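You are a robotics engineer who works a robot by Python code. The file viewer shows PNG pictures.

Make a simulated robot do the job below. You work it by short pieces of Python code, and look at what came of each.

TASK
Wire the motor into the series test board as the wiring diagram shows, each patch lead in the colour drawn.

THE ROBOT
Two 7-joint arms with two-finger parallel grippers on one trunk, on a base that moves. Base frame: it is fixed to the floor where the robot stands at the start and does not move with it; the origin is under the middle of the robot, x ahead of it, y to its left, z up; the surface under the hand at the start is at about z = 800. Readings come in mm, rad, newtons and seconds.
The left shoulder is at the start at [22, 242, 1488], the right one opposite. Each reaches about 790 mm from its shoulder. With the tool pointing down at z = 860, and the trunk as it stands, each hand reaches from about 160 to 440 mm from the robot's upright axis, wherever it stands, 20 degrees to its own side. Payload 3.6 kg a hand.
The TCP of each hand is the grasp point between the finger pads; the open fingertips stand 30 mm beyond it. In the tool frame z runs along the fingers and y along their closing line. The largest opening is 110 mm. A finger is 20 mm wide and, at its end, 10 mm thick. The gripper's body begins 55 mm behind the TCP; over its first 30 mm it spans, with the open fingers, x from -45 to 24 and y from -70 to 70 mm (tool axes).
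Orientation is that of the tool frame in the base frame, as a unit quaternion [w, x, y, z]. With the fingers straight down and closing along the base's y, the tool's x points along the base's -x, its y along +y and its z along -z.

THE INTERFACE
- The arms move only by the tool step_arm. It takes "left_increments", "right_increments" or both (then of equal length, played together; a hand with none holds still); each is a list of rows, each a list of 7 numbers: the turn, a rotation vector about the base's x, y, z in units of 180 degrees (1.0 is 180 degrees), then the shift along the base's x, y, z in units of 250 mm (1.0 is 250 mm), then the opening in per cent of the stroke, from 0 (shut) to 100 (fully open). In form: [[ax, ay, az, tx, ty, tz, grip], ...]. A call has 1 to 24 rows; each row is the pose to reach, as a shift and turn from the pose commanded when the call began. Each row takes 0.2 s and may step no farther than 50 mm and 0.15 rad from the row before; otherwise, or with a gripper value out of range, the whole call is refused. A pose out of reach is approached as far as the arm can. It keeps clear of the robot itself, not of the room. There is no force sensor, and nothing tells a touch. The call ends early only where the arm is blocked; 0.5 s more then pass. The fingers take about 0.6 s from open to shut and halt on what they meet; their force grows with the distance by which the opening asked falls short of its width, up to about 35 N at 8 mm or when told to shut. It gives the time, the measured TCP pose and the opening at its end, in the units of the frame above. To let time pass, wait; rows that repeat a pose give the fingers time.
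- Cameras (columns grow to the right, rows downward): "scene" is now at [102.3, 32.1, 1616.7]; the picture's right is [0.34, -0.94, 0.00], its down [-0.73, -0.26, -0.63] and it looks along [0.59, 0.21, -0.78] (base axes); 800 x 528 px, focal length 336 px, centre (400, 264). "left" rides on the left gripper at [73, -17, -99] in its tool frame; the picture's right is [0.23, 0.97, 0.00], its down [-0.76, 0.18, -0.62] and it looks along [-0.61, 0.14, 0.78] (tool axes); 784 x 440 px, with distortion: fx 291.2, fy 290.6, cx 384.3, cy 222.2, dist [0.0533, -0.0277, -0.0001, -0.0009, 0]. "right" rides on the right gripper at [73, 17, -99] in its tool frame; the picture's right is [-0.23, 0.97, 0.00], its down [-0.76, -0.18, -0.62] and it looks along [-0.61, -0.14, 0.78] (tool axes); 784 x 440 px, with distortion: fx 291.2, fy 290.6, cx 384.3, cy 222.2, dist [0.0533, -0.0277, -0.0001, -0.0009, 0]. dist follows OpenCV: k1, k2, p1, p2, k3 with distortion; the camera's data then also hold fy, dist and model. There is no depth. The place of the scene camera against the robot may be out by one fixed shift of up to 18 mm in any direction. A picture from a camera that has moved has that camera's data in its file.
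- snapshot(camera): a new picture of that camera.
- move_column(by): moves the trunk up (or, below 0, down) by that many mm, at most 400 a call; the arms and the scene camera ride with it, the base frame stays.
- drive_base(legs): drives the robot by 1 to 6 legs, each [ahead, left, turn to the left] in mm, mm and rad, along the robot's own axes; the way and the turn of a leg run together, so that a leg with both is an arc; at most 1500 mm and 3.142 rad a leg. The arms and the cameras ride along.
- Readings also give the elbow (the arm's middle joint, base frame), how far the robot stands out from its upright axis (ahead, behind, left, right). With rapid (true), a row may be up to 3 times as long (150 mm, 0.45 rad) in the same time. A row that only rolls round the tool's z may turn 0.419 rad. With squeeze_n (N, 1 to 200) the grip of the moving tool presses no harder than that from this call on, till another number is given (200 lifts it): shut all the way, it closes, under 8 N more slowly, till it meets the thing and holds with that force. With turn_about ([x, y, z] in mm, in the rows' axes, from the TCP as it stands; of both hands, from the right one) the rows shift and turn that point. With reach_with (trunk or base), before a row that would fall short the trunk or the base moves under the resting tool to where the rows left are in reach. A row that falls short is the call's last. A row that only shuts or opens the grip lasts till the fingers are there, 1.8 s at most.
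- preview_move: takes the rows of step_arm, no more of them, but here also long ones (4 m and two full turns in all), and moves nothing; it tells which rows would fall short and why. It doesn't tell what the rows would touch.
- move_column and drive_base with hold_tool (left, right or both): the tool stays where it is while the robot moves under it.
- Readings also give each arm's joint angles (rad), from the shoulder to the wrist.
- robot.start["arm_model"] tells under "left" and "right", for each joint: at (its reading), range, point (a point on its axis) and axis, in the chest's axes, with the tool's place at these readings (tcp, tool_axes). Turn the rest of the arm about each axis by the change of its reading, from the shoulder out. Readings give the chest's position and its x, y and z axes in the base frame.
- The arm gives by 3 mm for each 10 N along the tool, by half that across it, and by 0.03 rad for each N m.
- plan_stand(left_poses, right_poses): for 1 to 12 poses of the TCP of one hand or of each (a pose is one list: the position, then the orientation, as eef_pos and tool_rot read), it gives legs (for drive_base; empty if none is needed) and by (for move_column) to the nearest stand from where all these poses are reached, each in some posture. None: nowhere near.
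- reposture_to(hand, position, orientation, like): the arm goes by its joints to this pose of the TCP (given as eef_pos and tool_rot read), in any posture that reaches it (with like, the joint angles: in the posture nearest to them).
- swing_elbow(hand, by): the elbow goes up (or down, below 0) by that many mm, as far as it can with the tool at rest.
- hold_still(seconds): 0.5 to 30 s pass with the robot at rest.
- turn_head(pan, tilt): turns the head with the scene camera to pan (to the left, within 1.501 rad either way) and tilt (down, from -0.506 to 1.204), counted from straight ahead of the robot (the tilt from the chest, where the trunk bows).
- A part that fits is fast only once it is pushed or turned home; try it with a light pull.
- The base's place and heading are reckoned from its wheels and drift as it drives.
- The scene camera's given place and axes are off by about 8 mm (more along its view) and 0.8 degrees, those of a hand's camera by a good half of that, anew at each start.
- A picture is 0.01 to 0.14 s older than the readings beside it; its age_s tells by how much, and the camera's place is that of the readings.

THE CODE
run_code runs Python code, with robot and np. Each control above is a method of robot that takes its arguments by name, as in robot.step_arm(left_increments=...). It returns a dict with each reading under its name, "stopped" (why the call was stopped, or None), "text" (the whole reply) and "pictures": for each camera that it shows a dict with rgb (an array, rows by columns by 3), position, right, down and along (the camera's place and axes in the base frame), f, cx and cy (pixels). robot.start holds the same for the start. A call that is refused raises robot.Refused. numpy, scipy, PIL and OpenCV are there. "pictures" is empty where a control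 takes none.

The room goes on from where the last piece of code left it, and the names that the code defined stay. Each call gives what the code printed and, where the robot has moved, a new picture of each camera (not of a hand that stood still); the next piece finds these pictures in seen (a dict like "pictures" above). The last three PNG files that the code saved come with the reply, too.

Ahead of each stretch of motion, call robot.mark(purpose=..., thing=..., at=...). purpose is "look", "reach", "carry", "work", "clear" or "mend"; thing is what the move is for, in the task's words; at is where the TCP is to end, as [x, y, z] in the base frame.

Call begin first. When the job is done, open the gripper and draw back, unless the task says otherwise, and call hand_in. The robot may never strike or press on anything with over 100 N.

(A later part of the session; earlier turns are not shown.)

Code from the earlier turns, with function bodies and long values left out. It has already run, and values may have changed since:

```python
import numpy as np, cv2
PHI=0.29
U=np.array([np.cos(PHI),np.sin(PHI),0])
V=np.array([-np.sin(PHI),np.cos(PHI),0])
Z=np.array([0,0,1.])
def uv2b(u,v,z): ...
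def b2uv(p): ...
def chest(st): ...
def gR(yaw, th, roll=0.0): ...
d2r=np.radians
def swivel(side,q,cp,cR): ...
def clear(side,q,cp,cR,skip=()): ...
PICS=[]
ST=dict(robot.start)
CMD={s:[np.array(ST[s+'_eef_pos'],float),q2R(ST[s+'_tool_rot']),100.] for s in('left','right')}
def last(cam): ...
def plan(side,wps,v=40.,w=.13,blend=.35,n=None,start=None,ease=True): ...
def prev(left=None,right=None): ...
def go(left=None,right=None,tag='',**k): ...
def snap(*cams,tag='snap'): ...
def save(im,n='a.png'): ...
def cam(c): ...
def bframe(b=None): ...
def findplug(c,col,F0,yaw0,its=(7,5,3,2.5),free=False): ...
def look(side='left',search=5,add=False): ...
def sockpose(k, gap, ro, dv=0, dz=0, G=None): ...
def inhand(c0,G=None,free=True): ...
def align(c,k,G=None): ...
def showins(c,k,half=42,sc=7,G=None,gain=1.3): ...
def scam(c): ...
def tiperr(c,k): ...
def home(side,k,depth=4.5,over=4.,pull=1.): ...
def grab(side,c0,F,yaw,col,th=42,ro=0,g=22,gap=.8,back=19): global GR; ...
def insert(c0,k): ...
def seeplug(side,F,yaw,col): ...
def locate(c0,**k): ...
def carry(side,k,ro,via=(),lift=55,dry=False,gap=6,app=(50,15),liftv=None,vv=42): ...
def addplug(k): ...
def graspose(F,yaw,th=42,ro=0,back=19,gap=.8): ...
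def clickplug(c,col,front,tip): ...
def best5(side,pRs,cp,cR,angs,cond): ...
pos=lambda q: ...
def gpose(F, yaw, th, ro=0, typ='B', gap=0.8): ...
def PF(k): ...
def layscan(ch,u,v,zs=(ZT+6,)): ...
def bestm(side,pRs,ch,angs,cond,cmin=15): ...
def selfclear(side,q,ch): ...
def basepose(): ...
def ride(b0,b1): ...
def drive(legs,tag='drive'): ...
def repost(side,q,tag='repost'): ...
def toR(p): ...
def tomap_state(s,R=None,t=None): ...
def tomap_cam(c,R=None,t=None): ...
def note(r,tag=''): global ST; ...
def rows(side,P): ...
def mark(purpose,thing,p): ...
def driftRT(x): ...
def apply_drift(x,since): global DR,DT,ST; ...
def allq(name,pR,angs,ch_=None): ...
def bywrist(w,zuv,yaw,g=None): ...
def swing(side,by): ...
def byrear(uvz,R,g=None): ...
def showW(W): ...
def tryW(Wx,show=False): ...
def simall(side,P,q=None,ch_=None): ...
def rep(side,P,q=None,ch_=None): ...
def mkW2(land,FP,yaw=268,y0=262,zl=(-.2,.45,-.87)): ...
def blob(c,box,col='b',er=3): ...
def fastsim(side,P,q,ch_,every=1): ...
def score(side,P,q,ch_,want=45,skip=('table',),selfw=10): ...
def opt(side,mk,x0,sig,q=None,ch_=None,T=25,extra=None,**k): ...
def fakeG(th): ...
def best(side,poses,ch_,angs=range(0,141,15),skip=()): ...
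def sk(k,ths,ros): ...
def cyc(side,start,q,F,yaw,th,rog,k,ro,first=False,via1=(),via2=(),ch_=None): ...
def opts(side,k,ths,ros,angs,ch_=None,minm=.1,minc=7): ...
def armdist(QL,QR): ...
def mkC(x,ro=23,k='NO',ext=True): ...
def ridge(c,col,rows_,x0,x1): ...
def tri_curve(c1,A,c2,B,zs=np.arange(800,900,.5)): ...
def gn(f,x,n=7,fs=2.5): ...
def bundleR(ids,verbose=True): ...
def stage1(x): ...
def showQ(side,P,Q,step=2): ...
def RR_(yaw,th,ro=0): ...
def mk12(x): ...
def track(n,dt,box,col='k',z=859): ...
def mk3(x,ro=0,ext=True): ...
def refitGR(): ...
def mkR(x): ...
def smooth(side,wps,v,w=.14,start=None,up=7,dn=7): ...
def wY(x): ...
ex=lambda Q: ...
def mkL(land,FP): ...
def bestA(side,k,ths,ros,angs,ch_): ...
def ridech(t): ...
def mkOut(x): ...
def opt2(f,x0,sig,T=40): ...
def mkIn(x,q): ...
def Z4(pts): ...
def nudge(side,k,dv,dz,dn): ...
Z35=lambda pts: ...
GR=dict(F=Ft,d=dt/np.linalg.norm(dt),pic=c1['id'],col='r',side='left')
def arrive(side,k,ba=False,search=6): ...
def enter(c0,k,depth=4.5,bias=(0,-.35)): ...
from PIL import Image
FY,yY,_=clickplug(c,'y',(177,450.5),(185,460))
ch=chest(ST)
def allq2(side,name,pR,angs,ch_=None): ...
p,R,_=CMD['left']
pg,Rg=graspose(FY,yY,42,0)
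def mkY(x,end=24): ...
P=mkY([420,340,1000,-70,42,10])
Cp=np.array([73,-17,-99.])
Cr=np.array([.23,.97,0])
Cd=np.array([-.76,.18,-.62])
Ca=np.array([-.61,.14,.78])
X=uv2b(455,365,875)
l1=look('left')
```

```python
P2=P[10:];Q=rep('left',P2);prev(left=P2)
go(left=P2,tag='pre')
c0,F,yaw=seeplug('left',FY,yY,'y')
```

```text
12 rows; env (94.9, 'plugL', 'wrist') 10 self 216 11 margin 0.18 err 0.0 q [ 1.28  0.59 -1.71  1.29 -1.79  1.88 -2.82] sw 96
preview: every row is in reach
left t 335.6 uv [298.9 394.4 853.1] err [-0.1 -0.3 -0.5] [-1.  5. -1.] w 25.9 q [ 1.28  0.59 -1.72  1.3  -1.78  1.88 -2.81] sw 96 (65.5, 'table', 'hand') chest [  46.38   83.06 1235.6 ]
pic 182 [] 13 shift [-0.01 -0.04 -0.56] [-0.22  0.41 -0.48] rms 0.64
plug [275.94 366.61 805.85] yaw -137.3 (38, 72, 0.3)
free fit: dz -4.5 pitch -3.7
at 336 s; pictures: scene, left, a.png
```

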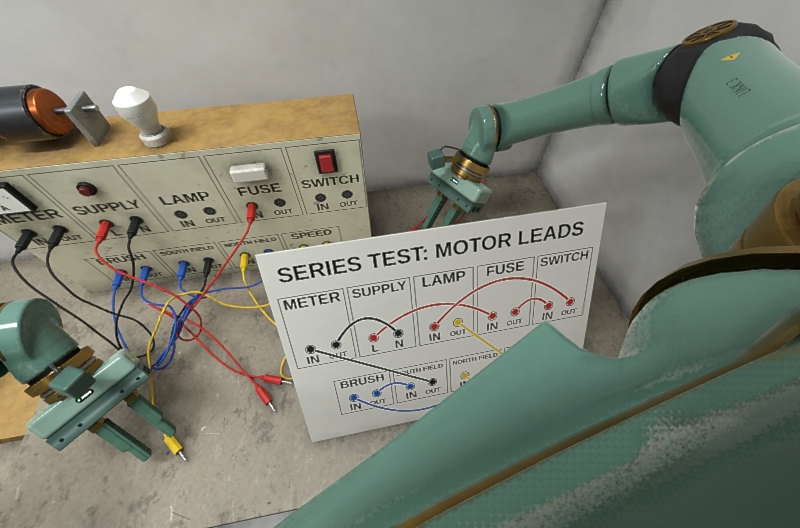

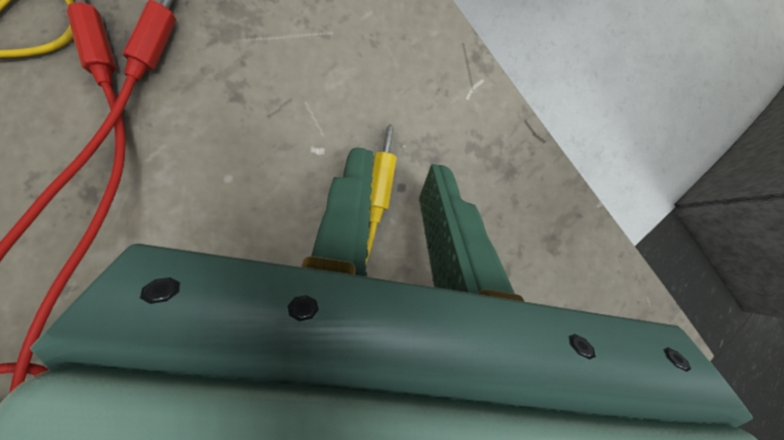

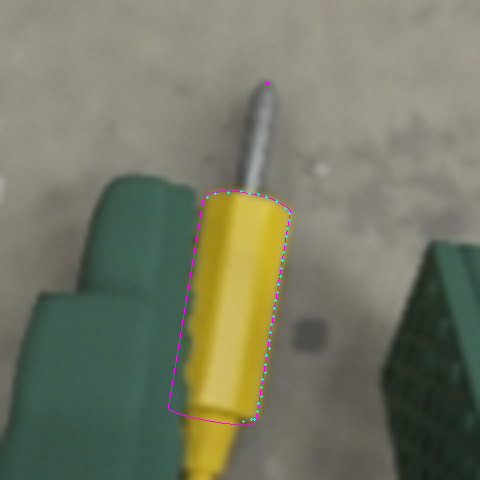

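```python
pg,Rg=graspose(F,yaw,42,0);mark('reach','yellow patch lead',pg)
c1=grab('left',c0,F,yaw,'y',42,0,gap=1.2)
```

```text
left t 337.1 uv [297.7 387.2 830.5] err [-0.7 -1.7 -1.2] [-6.  6.  7.] w 11.0 q [ 1.23  0.56 -1.72  1.25 -1.78  1.83 -2.81] sw 96 (43.2, 'table', 'hand') chest [  46.38   83.16 1235.6 ]
pic 182 [] 18 shift [-0.03 -0.03 -0.57] [-0.29  0.11 -0.22]
pic 183 [] 16 shift [ 0.92  1.02 -0.83] [ 0.55 -0.51 -1.15]
plug moved [-0.64 -0.35  0.  ] in tool [ 8.1   0.26 39.46] [0.74 0.   0.67] (45, 0.24) corner over table 0.9
at 337 s; pictures: scene, left, a.png
```

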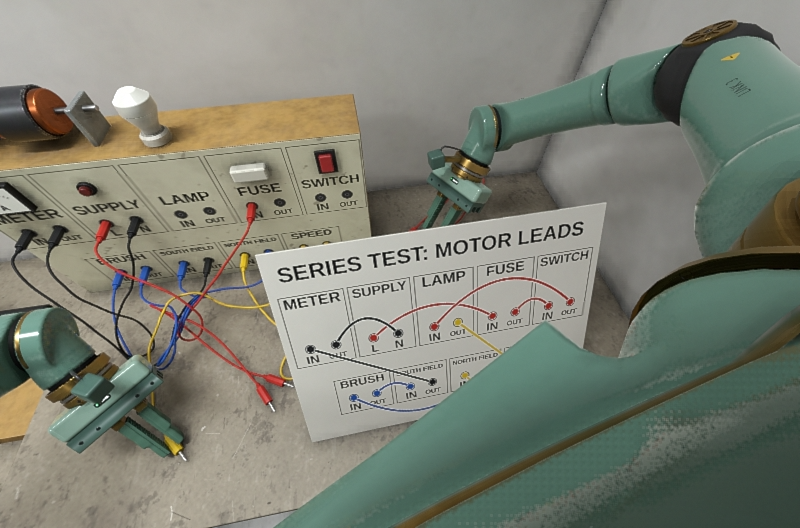

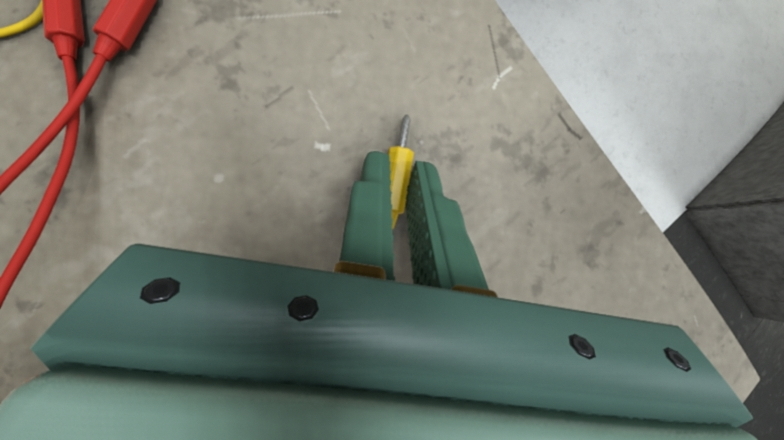

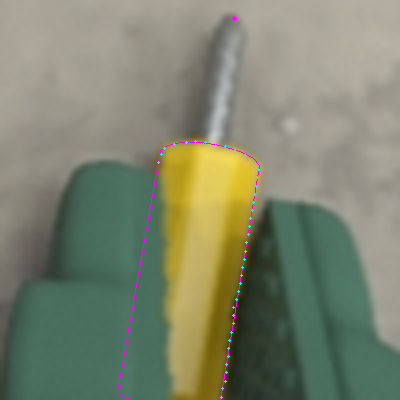

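```python
p,R,_=CMD['left']
for ro in(15,20):
    via=[(uv2b(400,365,990),gR(PHI+d2r(-72),d2r(42),d2r(8)))]
    p1,R1=sockpose('LO',7,ro);nb=bframe()[1]
    W=[(p+Z*55+U*10,R)]+via+[(p1-nb*50+Z*15,R1),(p1,R1)]
    P=plan('left',W,v=[28,40,40,22],w=.14)
    Q=rep('left',P+[(sockpose('LO',-20,ro)[0],R1,0)]);print([round(swivel('left',q,*ch)) for q in Q])
    print([(b2uv(pp+RR@(GR['F']-GR['d']*42))).round().tolist() for pp,RR,g in P[::3]])
```

```text
24 rows; env (21.0, 'lamp', 'hand') 23 self 173 19 margin 0.12 err 0.0 q [ 1.18  0.36 -1.2   1.56 -2.66  1.18  0.47] sw 64
[96, 95, 94, 92, 89, 87, 84, 82, 80, 79, 77, 76, 75, 74, 73, 72, 71, 70, 68, 67, 66, 66, 65, 64]
[[309.0, 395.0, 823.0], [331.0, 392.0, 882.0], [359.0, 385.0, 919.0], [386.0, 375.0, 952.0], [411.0, 356.0, 970.0], [436.0, 333.0, 977.0], [463.0, 309.0, 983.0], [513.0, 301.0, 973.0]]
24 rows; env (23.7, 'lamp', 'hand') 23 self 177 19 margin 0.19 err 0.0 q [ 1.15  0.38 -1.17  1.55 -2.56  1.11  0.47] sw 63
[96, 95, 94, 92, 89, 87, 84, 82, 80, 79, 77, 76, 74, 73, 73, 72, 71, 69, 68, 66, 65, 65, 64, 63]
[[309.0, 395.0, 823.0], [331.0, 392.0, 882.0], [359.0, 385.0, 919.0], [386.0, 374.0, 953.0], [411.0, 356.0, 970.0], [436.0, 333.0, 976.0], [463.0, 309.0, 983.0], [513.0, 301.0, 973.0]]
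at 337 s; pictures: none, as the robot has not moved
```

```python
c0=carry('left','LO',22,via=via,liftv=Z*55+U*10,gap=7,vv=38)
```

```text
sim left 23 rows; worst (50.6, 'board', 'hand', 22) margin 0.19 err 0.0 q [ 1.11  0.45 -1.16  1.68 -2.57  1.12  0.52] swivel 64
preview: every row is in reach
left t 342.1 uv [533.5 312.  990.9] err [ 1.   2.2 -1.1] [-3. -2. -1.] w 11.0 q [ 1.09  0.44 -1.13  1.67 -2.59  1.14  0.49] sw 62 (50.5, 'board', 'hand') chest [  46.18   83.06 1235.9 ]
pic 184 ['LI', 'LO', 'FO'] 7 shift [ 1.38 -0.66 -0.02] [-0.35 -0.01 -3.42] rms 0.54
tip: gap 4.48 dv 0.34 dz -1.36 | yaw -0.2 pitch 0.1 deg
in hand [-0.32  0.13 -0.02 -0.09  0.02] at grasp [ 0.12  0.19 -0.05 -0.08  0.01]
at 342 s; pictures: scene, left, a.png
```

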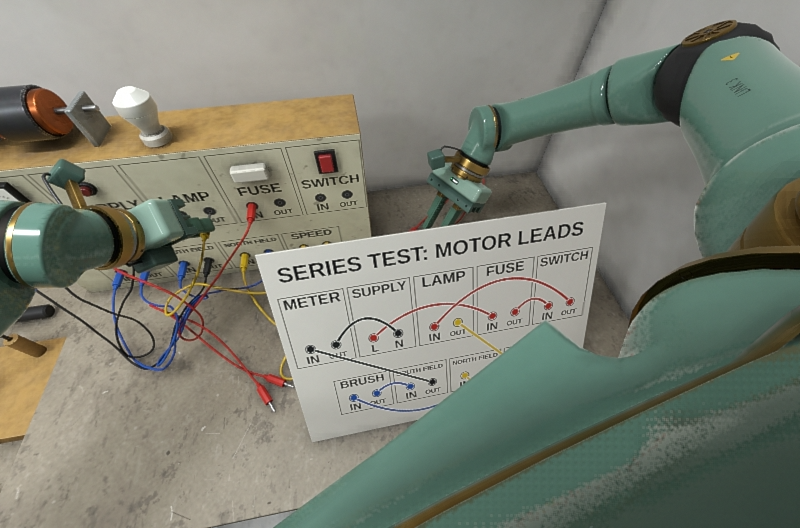

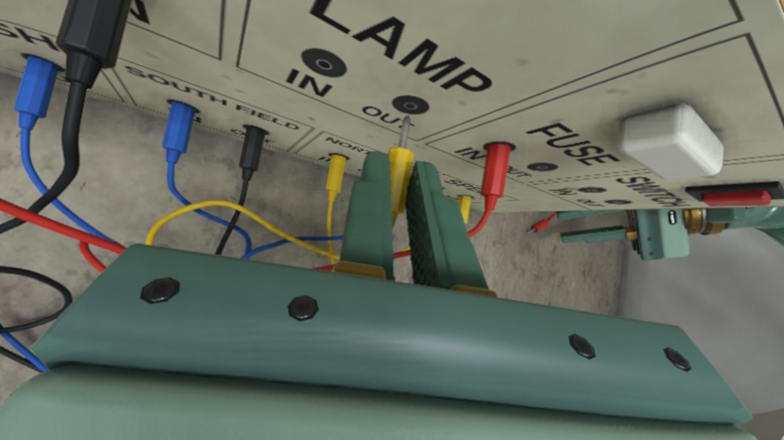

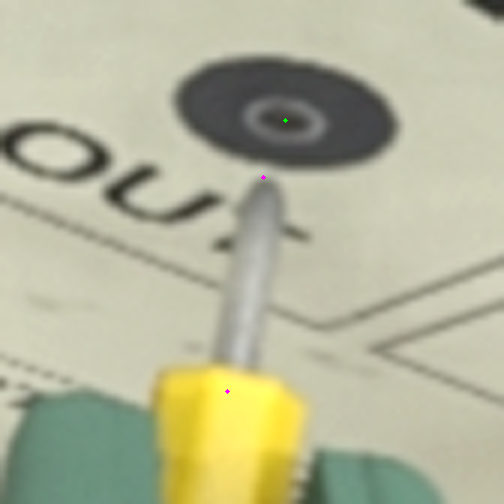

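```python
c1=insert(c0,'LO')
```

```text
left t 343.3 uv [540.1 310.8 991.9] err [-1.1  0.5 -1.1] [-2. -1.  2.] w 11.0 q [ 1.1   0.42 -1.13  1.64 -2.58  1.13  0.48] sw 61 (44.3, 'lamp', 'hand') chest [  45.78   83.05 1235.9 ]
pic 185 ['LI', 'LO'] 6 shift [ 0.38 -0.2   0.19] [-0.9  -0.03 -2.91] rms 0.55
tip: gap -2.04 dv -0.00 dz -0.04 | yaw -0.1 pitch 0.1 deg
in hand [-0.31  0.12 -0.03 -0.03  0.02]
CHECK ENTRY
at 343 s; pictures: scene, left, e.png
```

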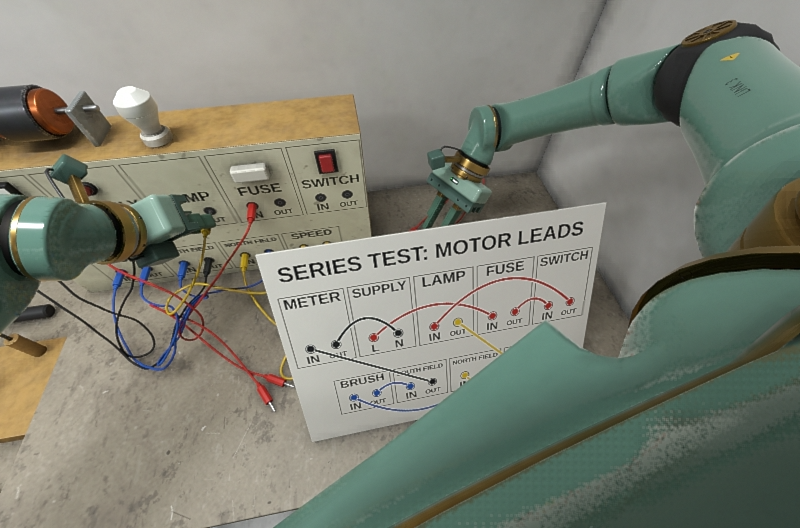

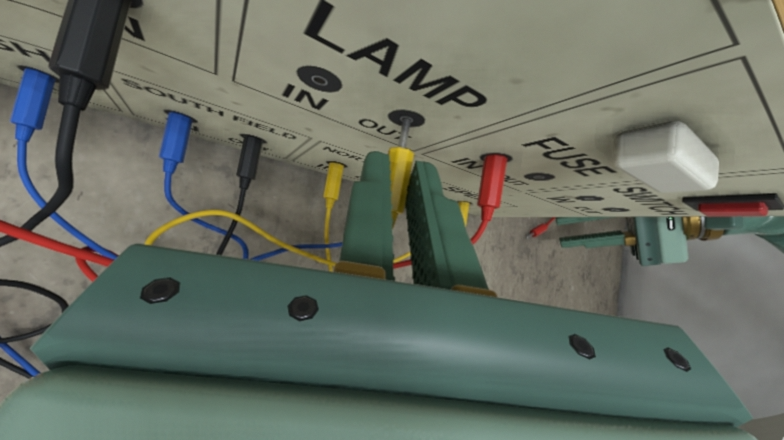

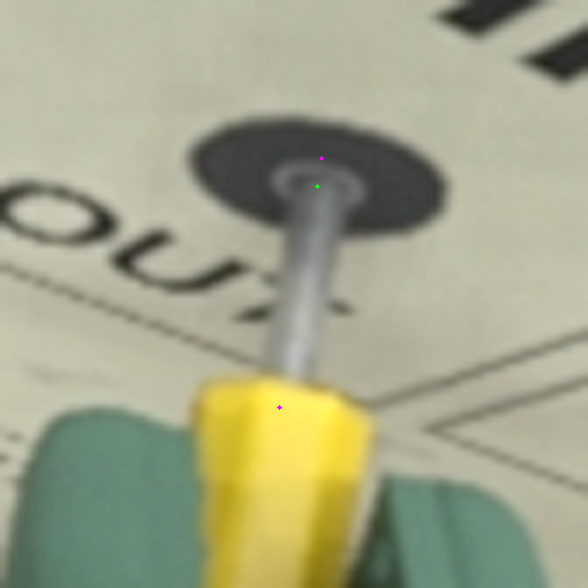

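```python
c=locate(c1,sp=1.5,sr=.003);align(c,'LO');save(showins(c,'LO',half=20,sc=18,gain=1.3),'e.png')
for pc in PICS:
    pc=PICS[pc] if isinstance(PICS,dict) else pc
    if pc['cam']=='left' and pc['tag'] in('carry','enter','enter2','home') and pc['id']>90:
        st=pc['st'];cm=pc['cmd']['left'] if isinstance(pc['cmd'],dict) else pc['cmd']
        try: print(pc['id'],pc['tag'],b2uv(cm[0]).round(1))
        except Exception as e: print(e)
```

```text
pic 185 ['LI', 'LO'] 6 shift [ 0.41 -0.18  0.12] [-1.06 -0.12 -3.35] rms 0.35
tip: gap -2.07 dv -0.03 dz -0.11 | yaw -0.2 pitch 0.1 deg
at 343 s; pictures: e.png
```

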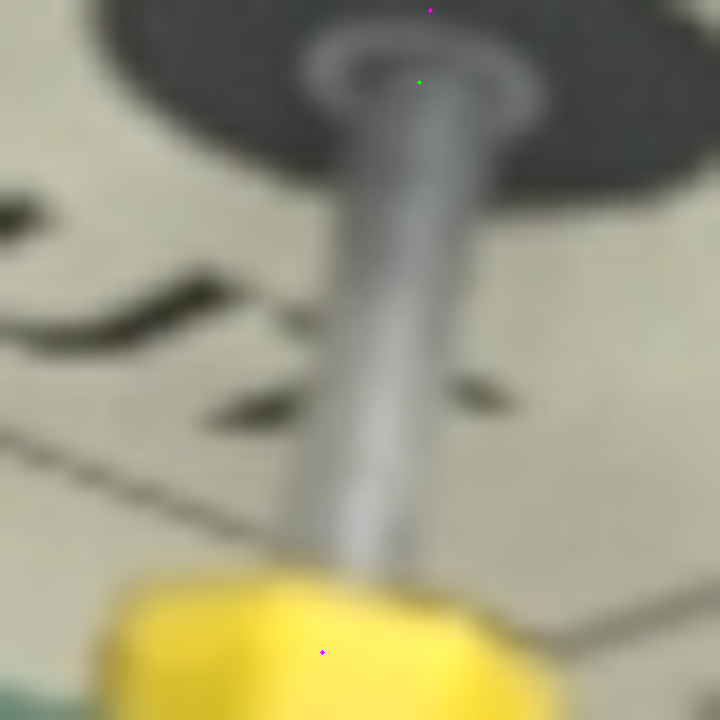

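```python
for pc in PICS:
    if pc['cam']=='left' and 'sk' in pc and pc['id']>60:
        st=pc['st'];cm=pc['cmd']['left']
        try:
            pm=np.array(st['left_eef_pos']);u=b2uv(cm[0])
            if 515<u[0]<565 and u[2]>940:
                e=pm-cm[0];print(pc['id'],'t%.1f'%st['t'],u.round(1),'err',np.array([e@U,e@V,e[2]]).round(1),'chest u %.1f'%(chest(st)[0]@U))
        except Exception as ex: print(ex);break
```

```text
105 t179.0 [528.8 570.2 993.1] err [ 0.  -0.8 -0.6] chest u 72.8
107 t180.9 [540.1 570.9 994.5] err [-0.7 -0.3 -1.3] chest u 72.8
108 t182.4 [557.6 571.2 994.5] err [-4.3 -1.3 -1.5] chest u 74.2
109 t183.1 [552.6 571.1 994.5] err [ 0.4 -1.3 -1.7] chest u 73.4
127 t235.3 [528.7 524.4 994.5] err [ 0.1 -2.   0.1] chest u 73.3
128 t236.4 [538.8 525.1 994.9] err [ 0.7 -1.3  0.2] chest u 73.3
129 t237.8 [556.3 525.4 994.9] err [-3.8  0.2  1.3] chest u 72.1
130 t238.5 [551.3 525.3 994.9] err [1.1 0.1 1. ] chest u 74.2
158 t305.8 [529.7 458.6 993.5] err [-0.3 -0.1 -2.4] chest u 67.5
160 t307.6 [539.5 459.4 996.3] err [-1.8  0.1 -3.8] chest u 68.2
162 t309.0 [540.7 459.1 997.5] err [-2.9  0.3 -4.9] chest u 68.3
163 t309.8 [533.2 459.  996.3] err [-0.2 -0.  -2.6] chest u 68.4
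164 t310.8 [539.8 459.5 994.9] err [ 0.1 -1.2 -2.4] chest u 68.7
165 t312.1 [557.3 459.8 994.9] err [-4.7 -0.9 -1.6] chest u 67.8
166 t312.9 [552.3 459.7 994.9] err [ 0.  -1.  -1.9] chest u 70.2
174 t326.1 [535.1 248.2 992.3] err [ 0.2 -0.5 -2.5] chest u 69.0
175 t327.7 [545.2 249.2 994.3] err [-0.4 -0.1 -2.5] chest u 69.1
176 t328.9 [562.7 249.4 994.3] err [-3.3  0.2 -1.7] chest u 68.7
177 t329.6 [557.7 249.3 994.3] err [ 1.5  0.2 -2.1] chest u 70.3
184 t342.1 [532.  310.3 992. ] err [ 1.6  1.8 -1.1] chest u 68.0
185 t343.3 [540.9 310.  993. ] err [-0.9  0.8 -1.1] chest u 67.6
at 343 s; pictures: none, as the robot has not moved
```

```python
p,R,_=CMD['left'];go(left=[(p+nb*3,R,0)],tag='enter2')
c1=look('left');c=locate(c1,sp=1.5,sr=.003);align(c,'LO');x=inhand(c1)[0];print(x)
g,lat=tiperr(c,'LO')
if g<-3.8 and abs(x[0]+.3)<.6: c1=home('left','LO',depth=-g+.6)
else: save(showins(c,'LO',half=24,sc=14,gain=1.3),'e.png')
```

```text
left t 344.0 uv [543.1 311.6 991.2] err [-1.3  1.2 -1.8] [ 0. -5. -1.] w 11.0 q [ 1.1   0.42 -1.13  1.63 -2.58  1.13  0.48] sw 61 (41.7, 'lamp', 'hand') chest [  45.78   83.15 1235.9 ]
pic 186 ['LI'] 7 shift [ 0.59 -0.44  1.09] [-0.7   0.79 -1.55] rms 0.28
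tip: gap -5.37 dv 0.34 dz 0.28 | yaw -0.1 pitch 0.2 deg
[-0.31  0.14 -0.03 -0.03  0.01]
left t 345.1 uv [556.  311.2 992.3] err [-4.1 -0.3 -0.7] [-3.  3.  1.] w 11.0 q [ 1.12  0.38 -1.13  1.56 -2.55  1.12  0.44] sw 61 (29.4, 'lamp', 'hand') chest [  44.36   84.73 1234.9 ]
pic 187 ['LI'] 4 shift [ 0.93 -0.48  0.54] [-0.65 -0.89 -1.47] rms 0.66
tip: gap -18.34 dv 0.23 dz 0.41 | yaw -0.1 pitch -0.2 deg
left t 345.8 uv [555.8 310.8 992.1] err [ 0.6  0.8 -0.9] [ 3. -1.  6.] w 11.0 q [ 1.11  0.38 -1.13  1.57 -2.57  1.12  0.46] sw 61 (29.1, 'lamp', 'hand') chest [  47.04   85.77 1235.8 ]
pic 188 ['LI'] 4 shift [ 1.02 -0.21  0.45] [-2.28 -0.38 -1.88] rms 0.79
tip: gap -18.34 dv 0.28 dz 0.52 | yaw 0.2 pitch 0.2 deg
in hand [-0.23  0.11 -0.01  0.01  0.01]
at 346 s; pictures: scene, left, a.png
```

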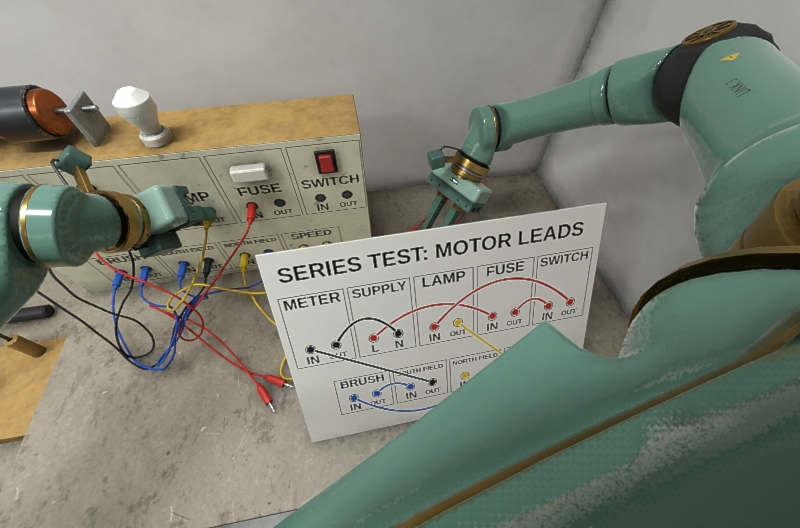

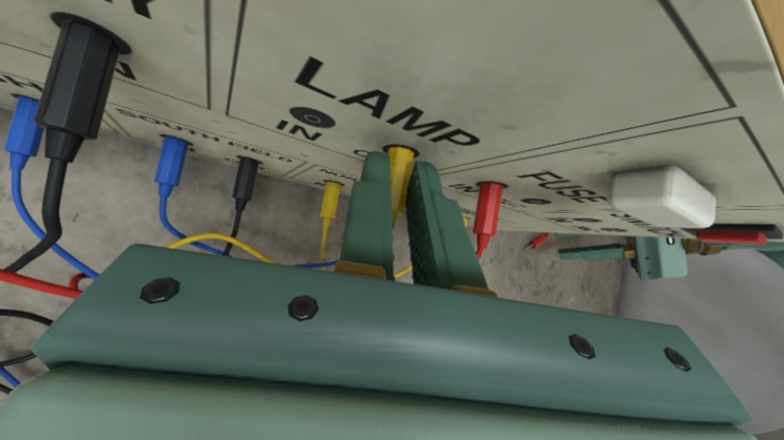

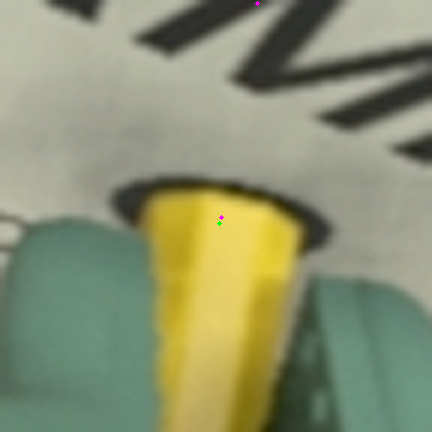

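```python
addplug('LO');ch=chest(ST)
s0=snap('scene');c=scam(s0)
FRa,yRa,_=clickplug(c,'r',(283,382),(293,384))
FRb,yRb,_=clickplug(c,'r',(271,403),(276,412))
Image.fromarray(s0['rgb'][230:470,60:320]).resize((260*5,240*5),Image.BICUBIC).save('a.png')
c=cam(PICS[182])
for F_,y_ in((FRa,yRa),(FRb,yRb)):
    F2,y2,info=findplug(c,'r',F_-V*5,y_,its=(12,9,7,5,3,2.5));print('hand view',b2uv(F2),np.degrees(y2-PHI),info and (info['n'],info['rms']))
allq2('left','Rb 42',graspose(FRb,yRb,42),range(65,126,15))
opts('left','LI',[42],[10,15,20,25],range(50,91,10))
```

```text
plug [348.73 227.35 805.85] yaw -118.0 (32, 32, 0.61)
plug [323.53 248.47 805.85] yaw -148.4 (31, 32, 0.45)
hand view [354.28 225.08 805.85] -109.19676821293918 (81, 0.6)
hand view [323.63 243.56 805.85] -146.88136021514904 (75, 0.37)
Rb 42
    65 [ 1.03  0.16 -1.33  1.06 -2.38  2.22 -2.96] m0.05 (31.8, 'plugLO', 'wrist') self 146
    80 [ 1.15  0.17 -1.59  1.06 -2.03  2.01 -2.85] m0.16 (31.8, 'plugLO', 'wrist') self 159
    95 [ 1.28  0.16 -1.84  1.06 -1.72  1.83 -2.8 ] m0.21 (31.8, 'plugLO', 'wrist') self 167
    110 [ 1.4   0.11 -2.08  1.06 -1.41  1.67 -2.8 ] m0.20 (31.8, 'plugLO', 'wrist') self 171
    125 [ 1.5   0.03 -2.32  1.06 -1.12  1.54 -2.84] m0.16 (31.9, 'plugLO', 'wrist') self 172
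  LI 42 10 70(m0.19 c23 motor) 80(m0.26 c23 motor) 90(m0.33 c23 motor)
  LI 42 15 50(m0.10 c22 motor) 60(m0.20 c22 motor) 70(m0.29 c22 motor) 80(m0.36 c22 motor) 90(m0.42 c22 motor)
  LI 42 20 50(m0.21 c22 motor) 60(m0.31 c22 motor) 70(m0.39 c22 motor) 80(m0.47 c22 motor) 90(m0.53 c22 motor)
  LI 42 25 50(m0.31 c22 motor) 60(m0.41 c22 motor) 70(m0.50 c22 motor) 80(m0.58 c22 motor) 90(m0.64 c22 motor)
at 346 s; pictures: a.png
```

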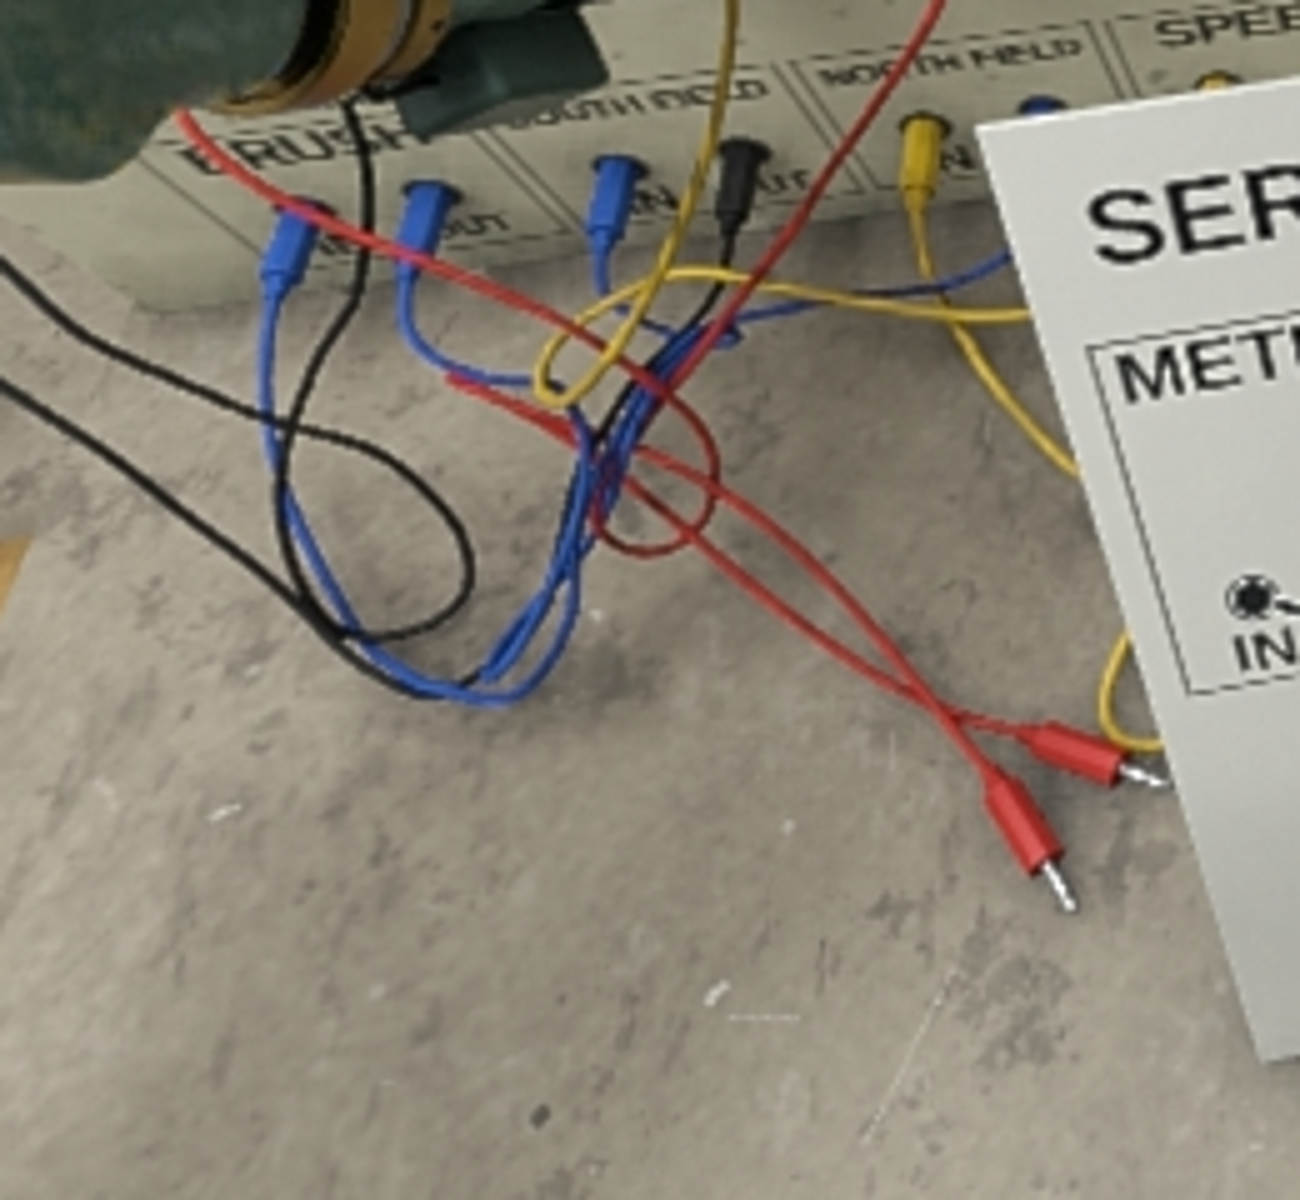

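```python
opts('left','LI',[36,38,40],[15,20,25],range(50,91,20))
FRb2=FRb-V*5;FRa2=FRa-V*5
p,R,_=CMD['left']
for th in(38,40,42):
  pg,Rg=graspose(FRb2,yRb+d2r(2),th,0)
  def mkR(x,end=24):
    W=[(p-R[:,2]*42,R,22),(uv2b(*x[:3]),gR(PHI+d2r(x[3]),d2r(x[4]),d2r(x[5])),22),(pg+Z*85+V*12,gR(yRb+d2r(8),d2r(th)),20),(pg+Z*end,Rg,20)]
    return plan('left',W,v=[25,42,42,25],w=.14,start=[p,R,22])
  P=mkR([420,315,1000,-75,40,10]);Q=rep('left',P);print([clear('left',q,*ch,skip=['table']) for q in Q[-8::2]])
```

```text
LI 38 15 50(m0.14 c10 motor) 70(m0.36 c10 motor) 90(m0.55 c10 motor)
  LI 38 20 50(m0.25 c11 motor) 70(m0.47 c11 motor) 90(m0.66 c11 motor)
  LI 38 25 50(m0.36 c11 motor) 70(m0.59 c11 motor) 90(m0.79 c11 motor)
  LI 40 15 50(m0.12 c16 motor) 70(m0.33 c16 motor) 90(m0.49 c16 motor)
  LI 40 20 50(m0.23 c16 motor) 70(m0.43 c16 motor) 90(m0.60 c16 motor)
  LI 40 25 50(m0.34 c17 motor) 70(m0.55 c17 motor) 90(m0.72 c17 motor)
24 rows; env (26.0, 'plugLO', 'hand') 0 self 173 23 margin 0.30 err 0.0 q [ 1.3   0.24 -1.75  1.26 -1.8   1.79 -2.62] sw 90
[(75.0, 'card', 'hand'), (58.4, 'card', 'hand'), (47.3, 'card', 'hand'), (33.7, 'card', 'hand')]
24 rows; env (25.9, 'plugLO', 'hand') 0 self 172 23 margin 0.30 err 0.0 q [ 1.29  0.22 -1.75  1.21 -1.78  1.83 -2.66] sw 90
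[(73.6, 'button', 'wrist'), (61.1, 'card', 'hand'), (49.5, 'card', 'hand'), (36.8, 'card', 'hand')]
24 rows; env (25.9, 'plugLO', 'hand') 0 self 171 23 margin 0.29 err 0.0 q [ 1.29  0.21 -1.76  1.16 -1.76  1.86 -2.71] sw 91
[(70.6, 'button', 'wrist'), (63.9, 'card', 'hand'), (52.0, 'card', 'hand'), (39.9, 'card', 'hand')]
at 346 s; pictures: none, as the robot has not moved
```

```python
th=40;pg,Rg=graspose(FRb2,yRb+d2r(2),th,0)
P=mkR([420,315,1000,-75,40,10]);Q=rep('left',P);prev(left=P)
mark('clear','yellow patch lead',p-R[:,2]*42);go(left=[(p,R,22)],tag='open')
mark('reach','red patch lead',pg);go(left=P,tag='pre')
c0,F,yaw=seeplug('left',FRb2,yRb,'r')
```

```text
24 rows; env (25.9, 'plugLO', 'hand') 0 self 172 23 margin 0.30 err 0.0 q [ 1.29  0.22 -1.75  1.21 -1.78  1.83 -2.66] sw 90
preview: every row is in reach
left t 346.3 uv [555.6 310.2 990.4] err [ 0.6  0.1 -2.6] [ 5. -5. -1.] w 24.9 q [ 1.11  0.39 -1.13  1.57 -2.56  1.12  0.45] sw 61 (15.8, 'plugLO', 'hand') chest [  46.85   85.37 1235.8 ]
left t 351.6 uv [348.8 261.5 853.1] err [-0.6  0.9 -1. ] [-4.  3. -0.] w 22.9 q [ 1.3   0.22 -1.77  1.2  -1.76  1.82 -2.68] sw 91 (36.9, 'card', 'hand') chest [  46.75   85.47 1235.8 ]
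pic 190 [] 27 shift [-0.03  0.83 -0.94] [-1.36  0.4  -0.81] rms 0.61
plug [323.65 243.11 805.85] yaw -148.1 (41, 73, 0.28)
free fit: dz -4.7 pitch -5.3
at 352 s; pictures: scene, left, a.png
```

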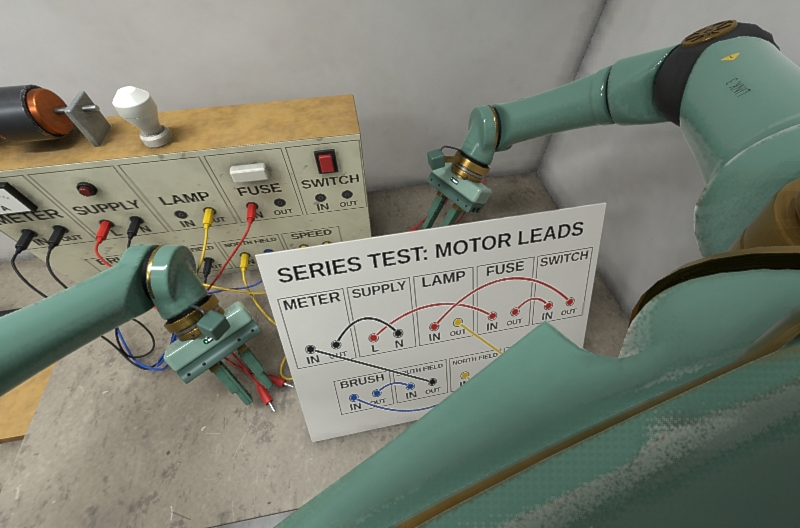

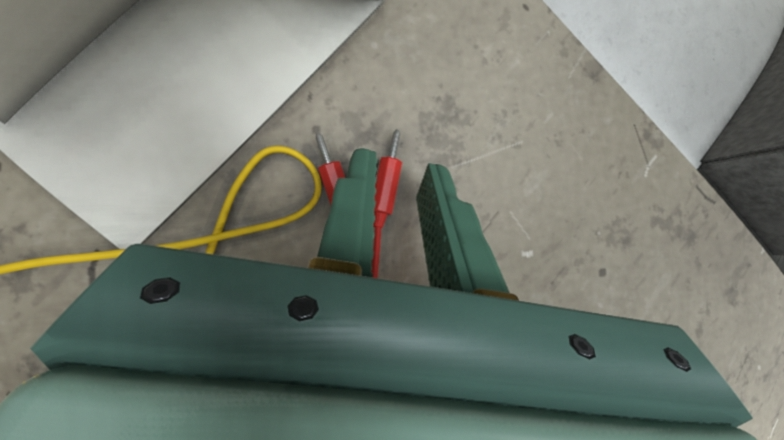

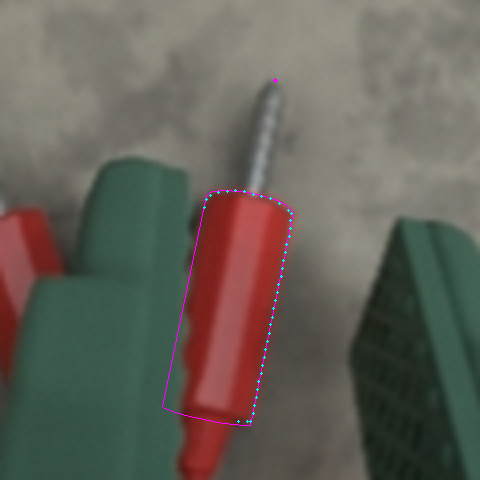

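```python
pg,Rg=graspose(F,yaw,40,0);mark('reach','red patch lead',pg)
CMD['left'][2]=15
c1=grab('left',c0,F,yaw,'r',40,0,g=15,gap=1.5)
```

```text
left t 352.9 uv [348.4 258.7 832.1] err [-1.   0.4 -1.7] [-7.  7.  2.] w 10.9 q [ 1.27  0.18 -1.79  1.12 -1.77  1.81 -2.72] sw 92 (33.8, 'card', 'hand') chest [  46.65   85.37 1235.8 ]
pic 190 [] 29 shift [-0.02  0.8  -0.82] [-0.96 -0.26 -0.82]
pic 191 [] 28 shift [ 0.08  0.06 -0.89] [-1.06  0.   -0.56]
plug moved [ 0.75 -0.21  0.  ] in tool [ 6.42  0.52 38.69] [0.76 0.02 0.64] (41, 0.18) corner over table 2.1
at 353 s; pictures: scene, left, a.png
```

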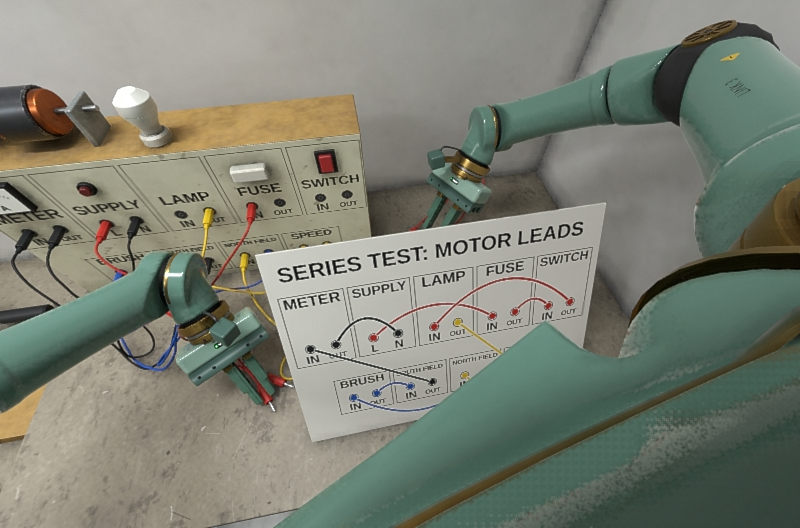

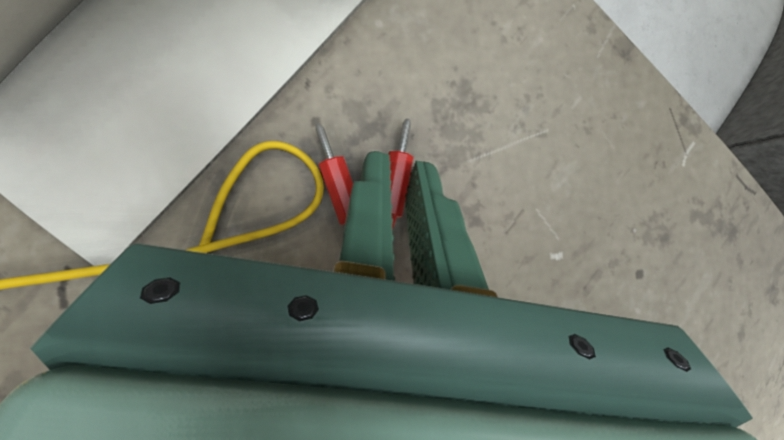

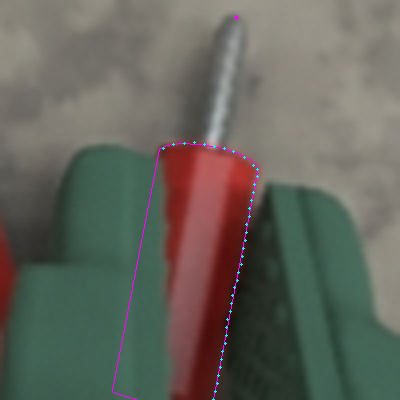

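```python
p,R,_=CMD['left'];ch=chest(ST)
ro=20
via=[(uv2b(420,325,990),gR(PHI+d2r(-78),d2r(40),d2r(8)))]
p1,R1=sockpose('LI',7,ro)
W=[(p+Z*60+V*10-U*3,R)]+via+[(p1-nb*50+Z*15,R1),(p1,R1)]
P=plan('left',W,v=[28,38,38,22],w=.14)
Q=rep('left',P+[(sockpose('LI',-20,ro)[0],R1,0)]);print([round(swivel('left',q,*ch)) for q in Q])
print([(b2uv(pp+RR@(GR['F']-GR['d']*42))).round().tolist() for pp,RR,g in P[::3]])
print([clear('left',q,*ch,skip=['table']) for q in Q[::3]])
```

```text
26 rows; env (16.4, 'motor', 'hand') 25 self 171 0 margin 0.31 err 0.0 q [ 1.2   0.44 -1.18  1.48 -2.4   1.08  0.34] sw 66
[92, 92, 92, 90, 88, 86, 84, 83, 81, 80, 78, 77, 76, 75, 74, 73, 73, 72, 72, 71, 70, 69, 68, 68, 67, 66]
[[359.0, 267.0, 823.0], [365.0, 285.0, 882.0], [385.0, 306.0, 914.0], [403.0, 325.0, 945.0], [419.0, 337.0, 964.0], [435.0, 341.0, 973.0], [452.0, 343.0, 979.0], [475.0, 344.0, 983.0], [522.0, 345.0, 970.0]]
[(33.6, 'card', 'hand'), (51.6, 'card', 'hand'), (65.5, 'button', 'wrist'), (88.4, 'button', 'wrist'), (91.5, 'plugN', 'hand'), (91.3, 'button', 'hand'), (84.0, 'plugN', 'hand'), (70.6, 'plugN', 'hand'), (31.8, 'plugN', 'hand')]
at 353 s; pictures: none, as the robot has not moved
```

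```python
c0=carry('left','LI',18,via=via,liftv=Z*60+V*10-U*3,gap=7,vv=40)
```

```text
sim left 25 rows; worst (32.9, 'plugN', 'hand', 24) margin 0.31 err 0.0 q [ 1.17  0.51 -1.18  1.63 -2.48  1.13  0.4 ] swivel 67
preview: every row is in reach
left t 358.7 uv [533.5 352.7 992.3] err [-0.3 -0.6 -1.7] [-1. -1.  0.] w 10.8 q [ 1.16  0.51 -1.17  1.63 -2.49  1.14  0.4 ] sw 67 (32.4, 'plugN', 'hand') chest [  46.65   85.57 1235.8 ]
pic 192 ['LI'] 2 shift [ 1.07 -0.1  -0.01] [-0.19 -0.5  -0.27] rms 0.29
tip: gap 5.72 dv -1.03 dz -2.09 | yaw 0.0 pitch 0.1 deg
in hand [-0.26  0.04 -0.02 -0.01  0.02] at grasp [ 0.04  0.14 -0.01 -0.05  0.02]
at 359 s; pictures: scene, left, a.png
```

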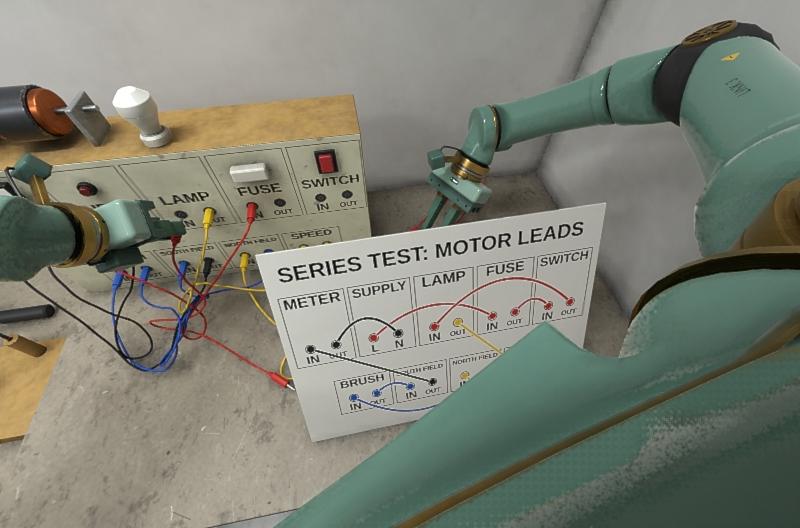

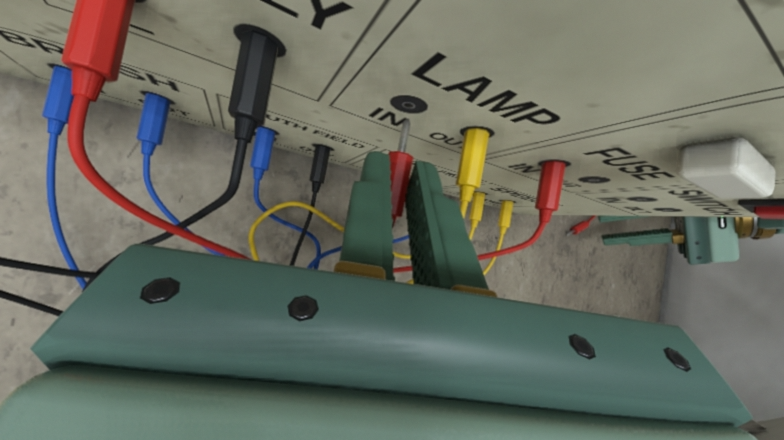

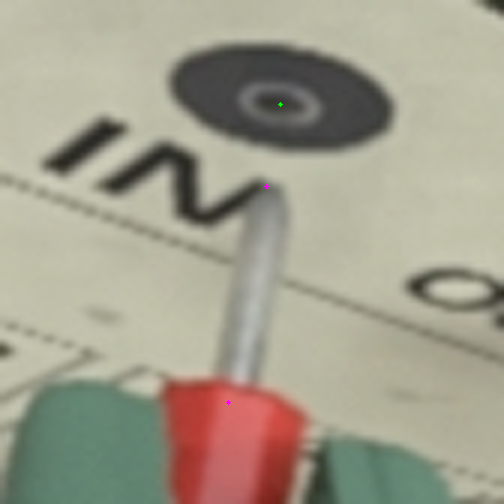

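```python
c1=insert(c0,'LI')
```

```text
left t 360.2 uv [542.1 353.4 994.5] err [-1.7 -1.5 -1.3] [ 1. -2.  3.] w 10.8 q [ 1.18  0.48 -1.17  1.58 -2.48  1.13  0.38] sw 66 (28.5, 'plugN', 'hand') chest [  46.65   85.37 1235.8 ]
pic 193 [] 2 shift [1.75 0.38 0.08] [ 0.5  -1.29 -0.74] rms 1.06
tip: gap -3.84 dv 0.48 dz 0.92 | yaw 0.1 pitch 0.2 deg
in hand [-0.26  0.04 -0.02 -0.01  0.01]
left t 361.6 uv [557.  353.9 994.9] err [-4.3 -1.9 -0.9] [-4.  7.  3.] w 10.8 q [ 1.2   0.44 -1.17  1.5  -2.44  1.13  0.34] sw 66 (20.6, 'motor', 'hand') chest [  44.16   84.93 1235.3 ]
pic 194 [] 1 shift [1.26 0.53 0.07] [ 0.64 -1.12 -0.58] rms 0.93
tip: gap -17.43 dv 0.26 dz 0.51 | yaw 0.1 pitch -0.4 deg
left t 362.1 uv [556.8 353.9 994.5] err [ 0.3 -0.5 -1.3] [ 0. -3.  3.] w 10.8 q [ 1.19  0.45 -1.17  1.51 -2.45  1.12  0.35] sw 66 (20.8, 'motor', 'hand') chest [  47.07   83.87 1235.9 ]
pic 195 [] 2 shift [ 0.91 -0.13 -0.02] [-0.16 -0.91 -0.5 ] rms 0.64
tip: gap -17.55 dv 0.36 dz -0.03 | yaw 0.1 pitch 0.2 deg
in hand [-0.09  0.05 -0.    0.    0.01]
at 362 s; pictures: scene, left, e.png, a.png
```

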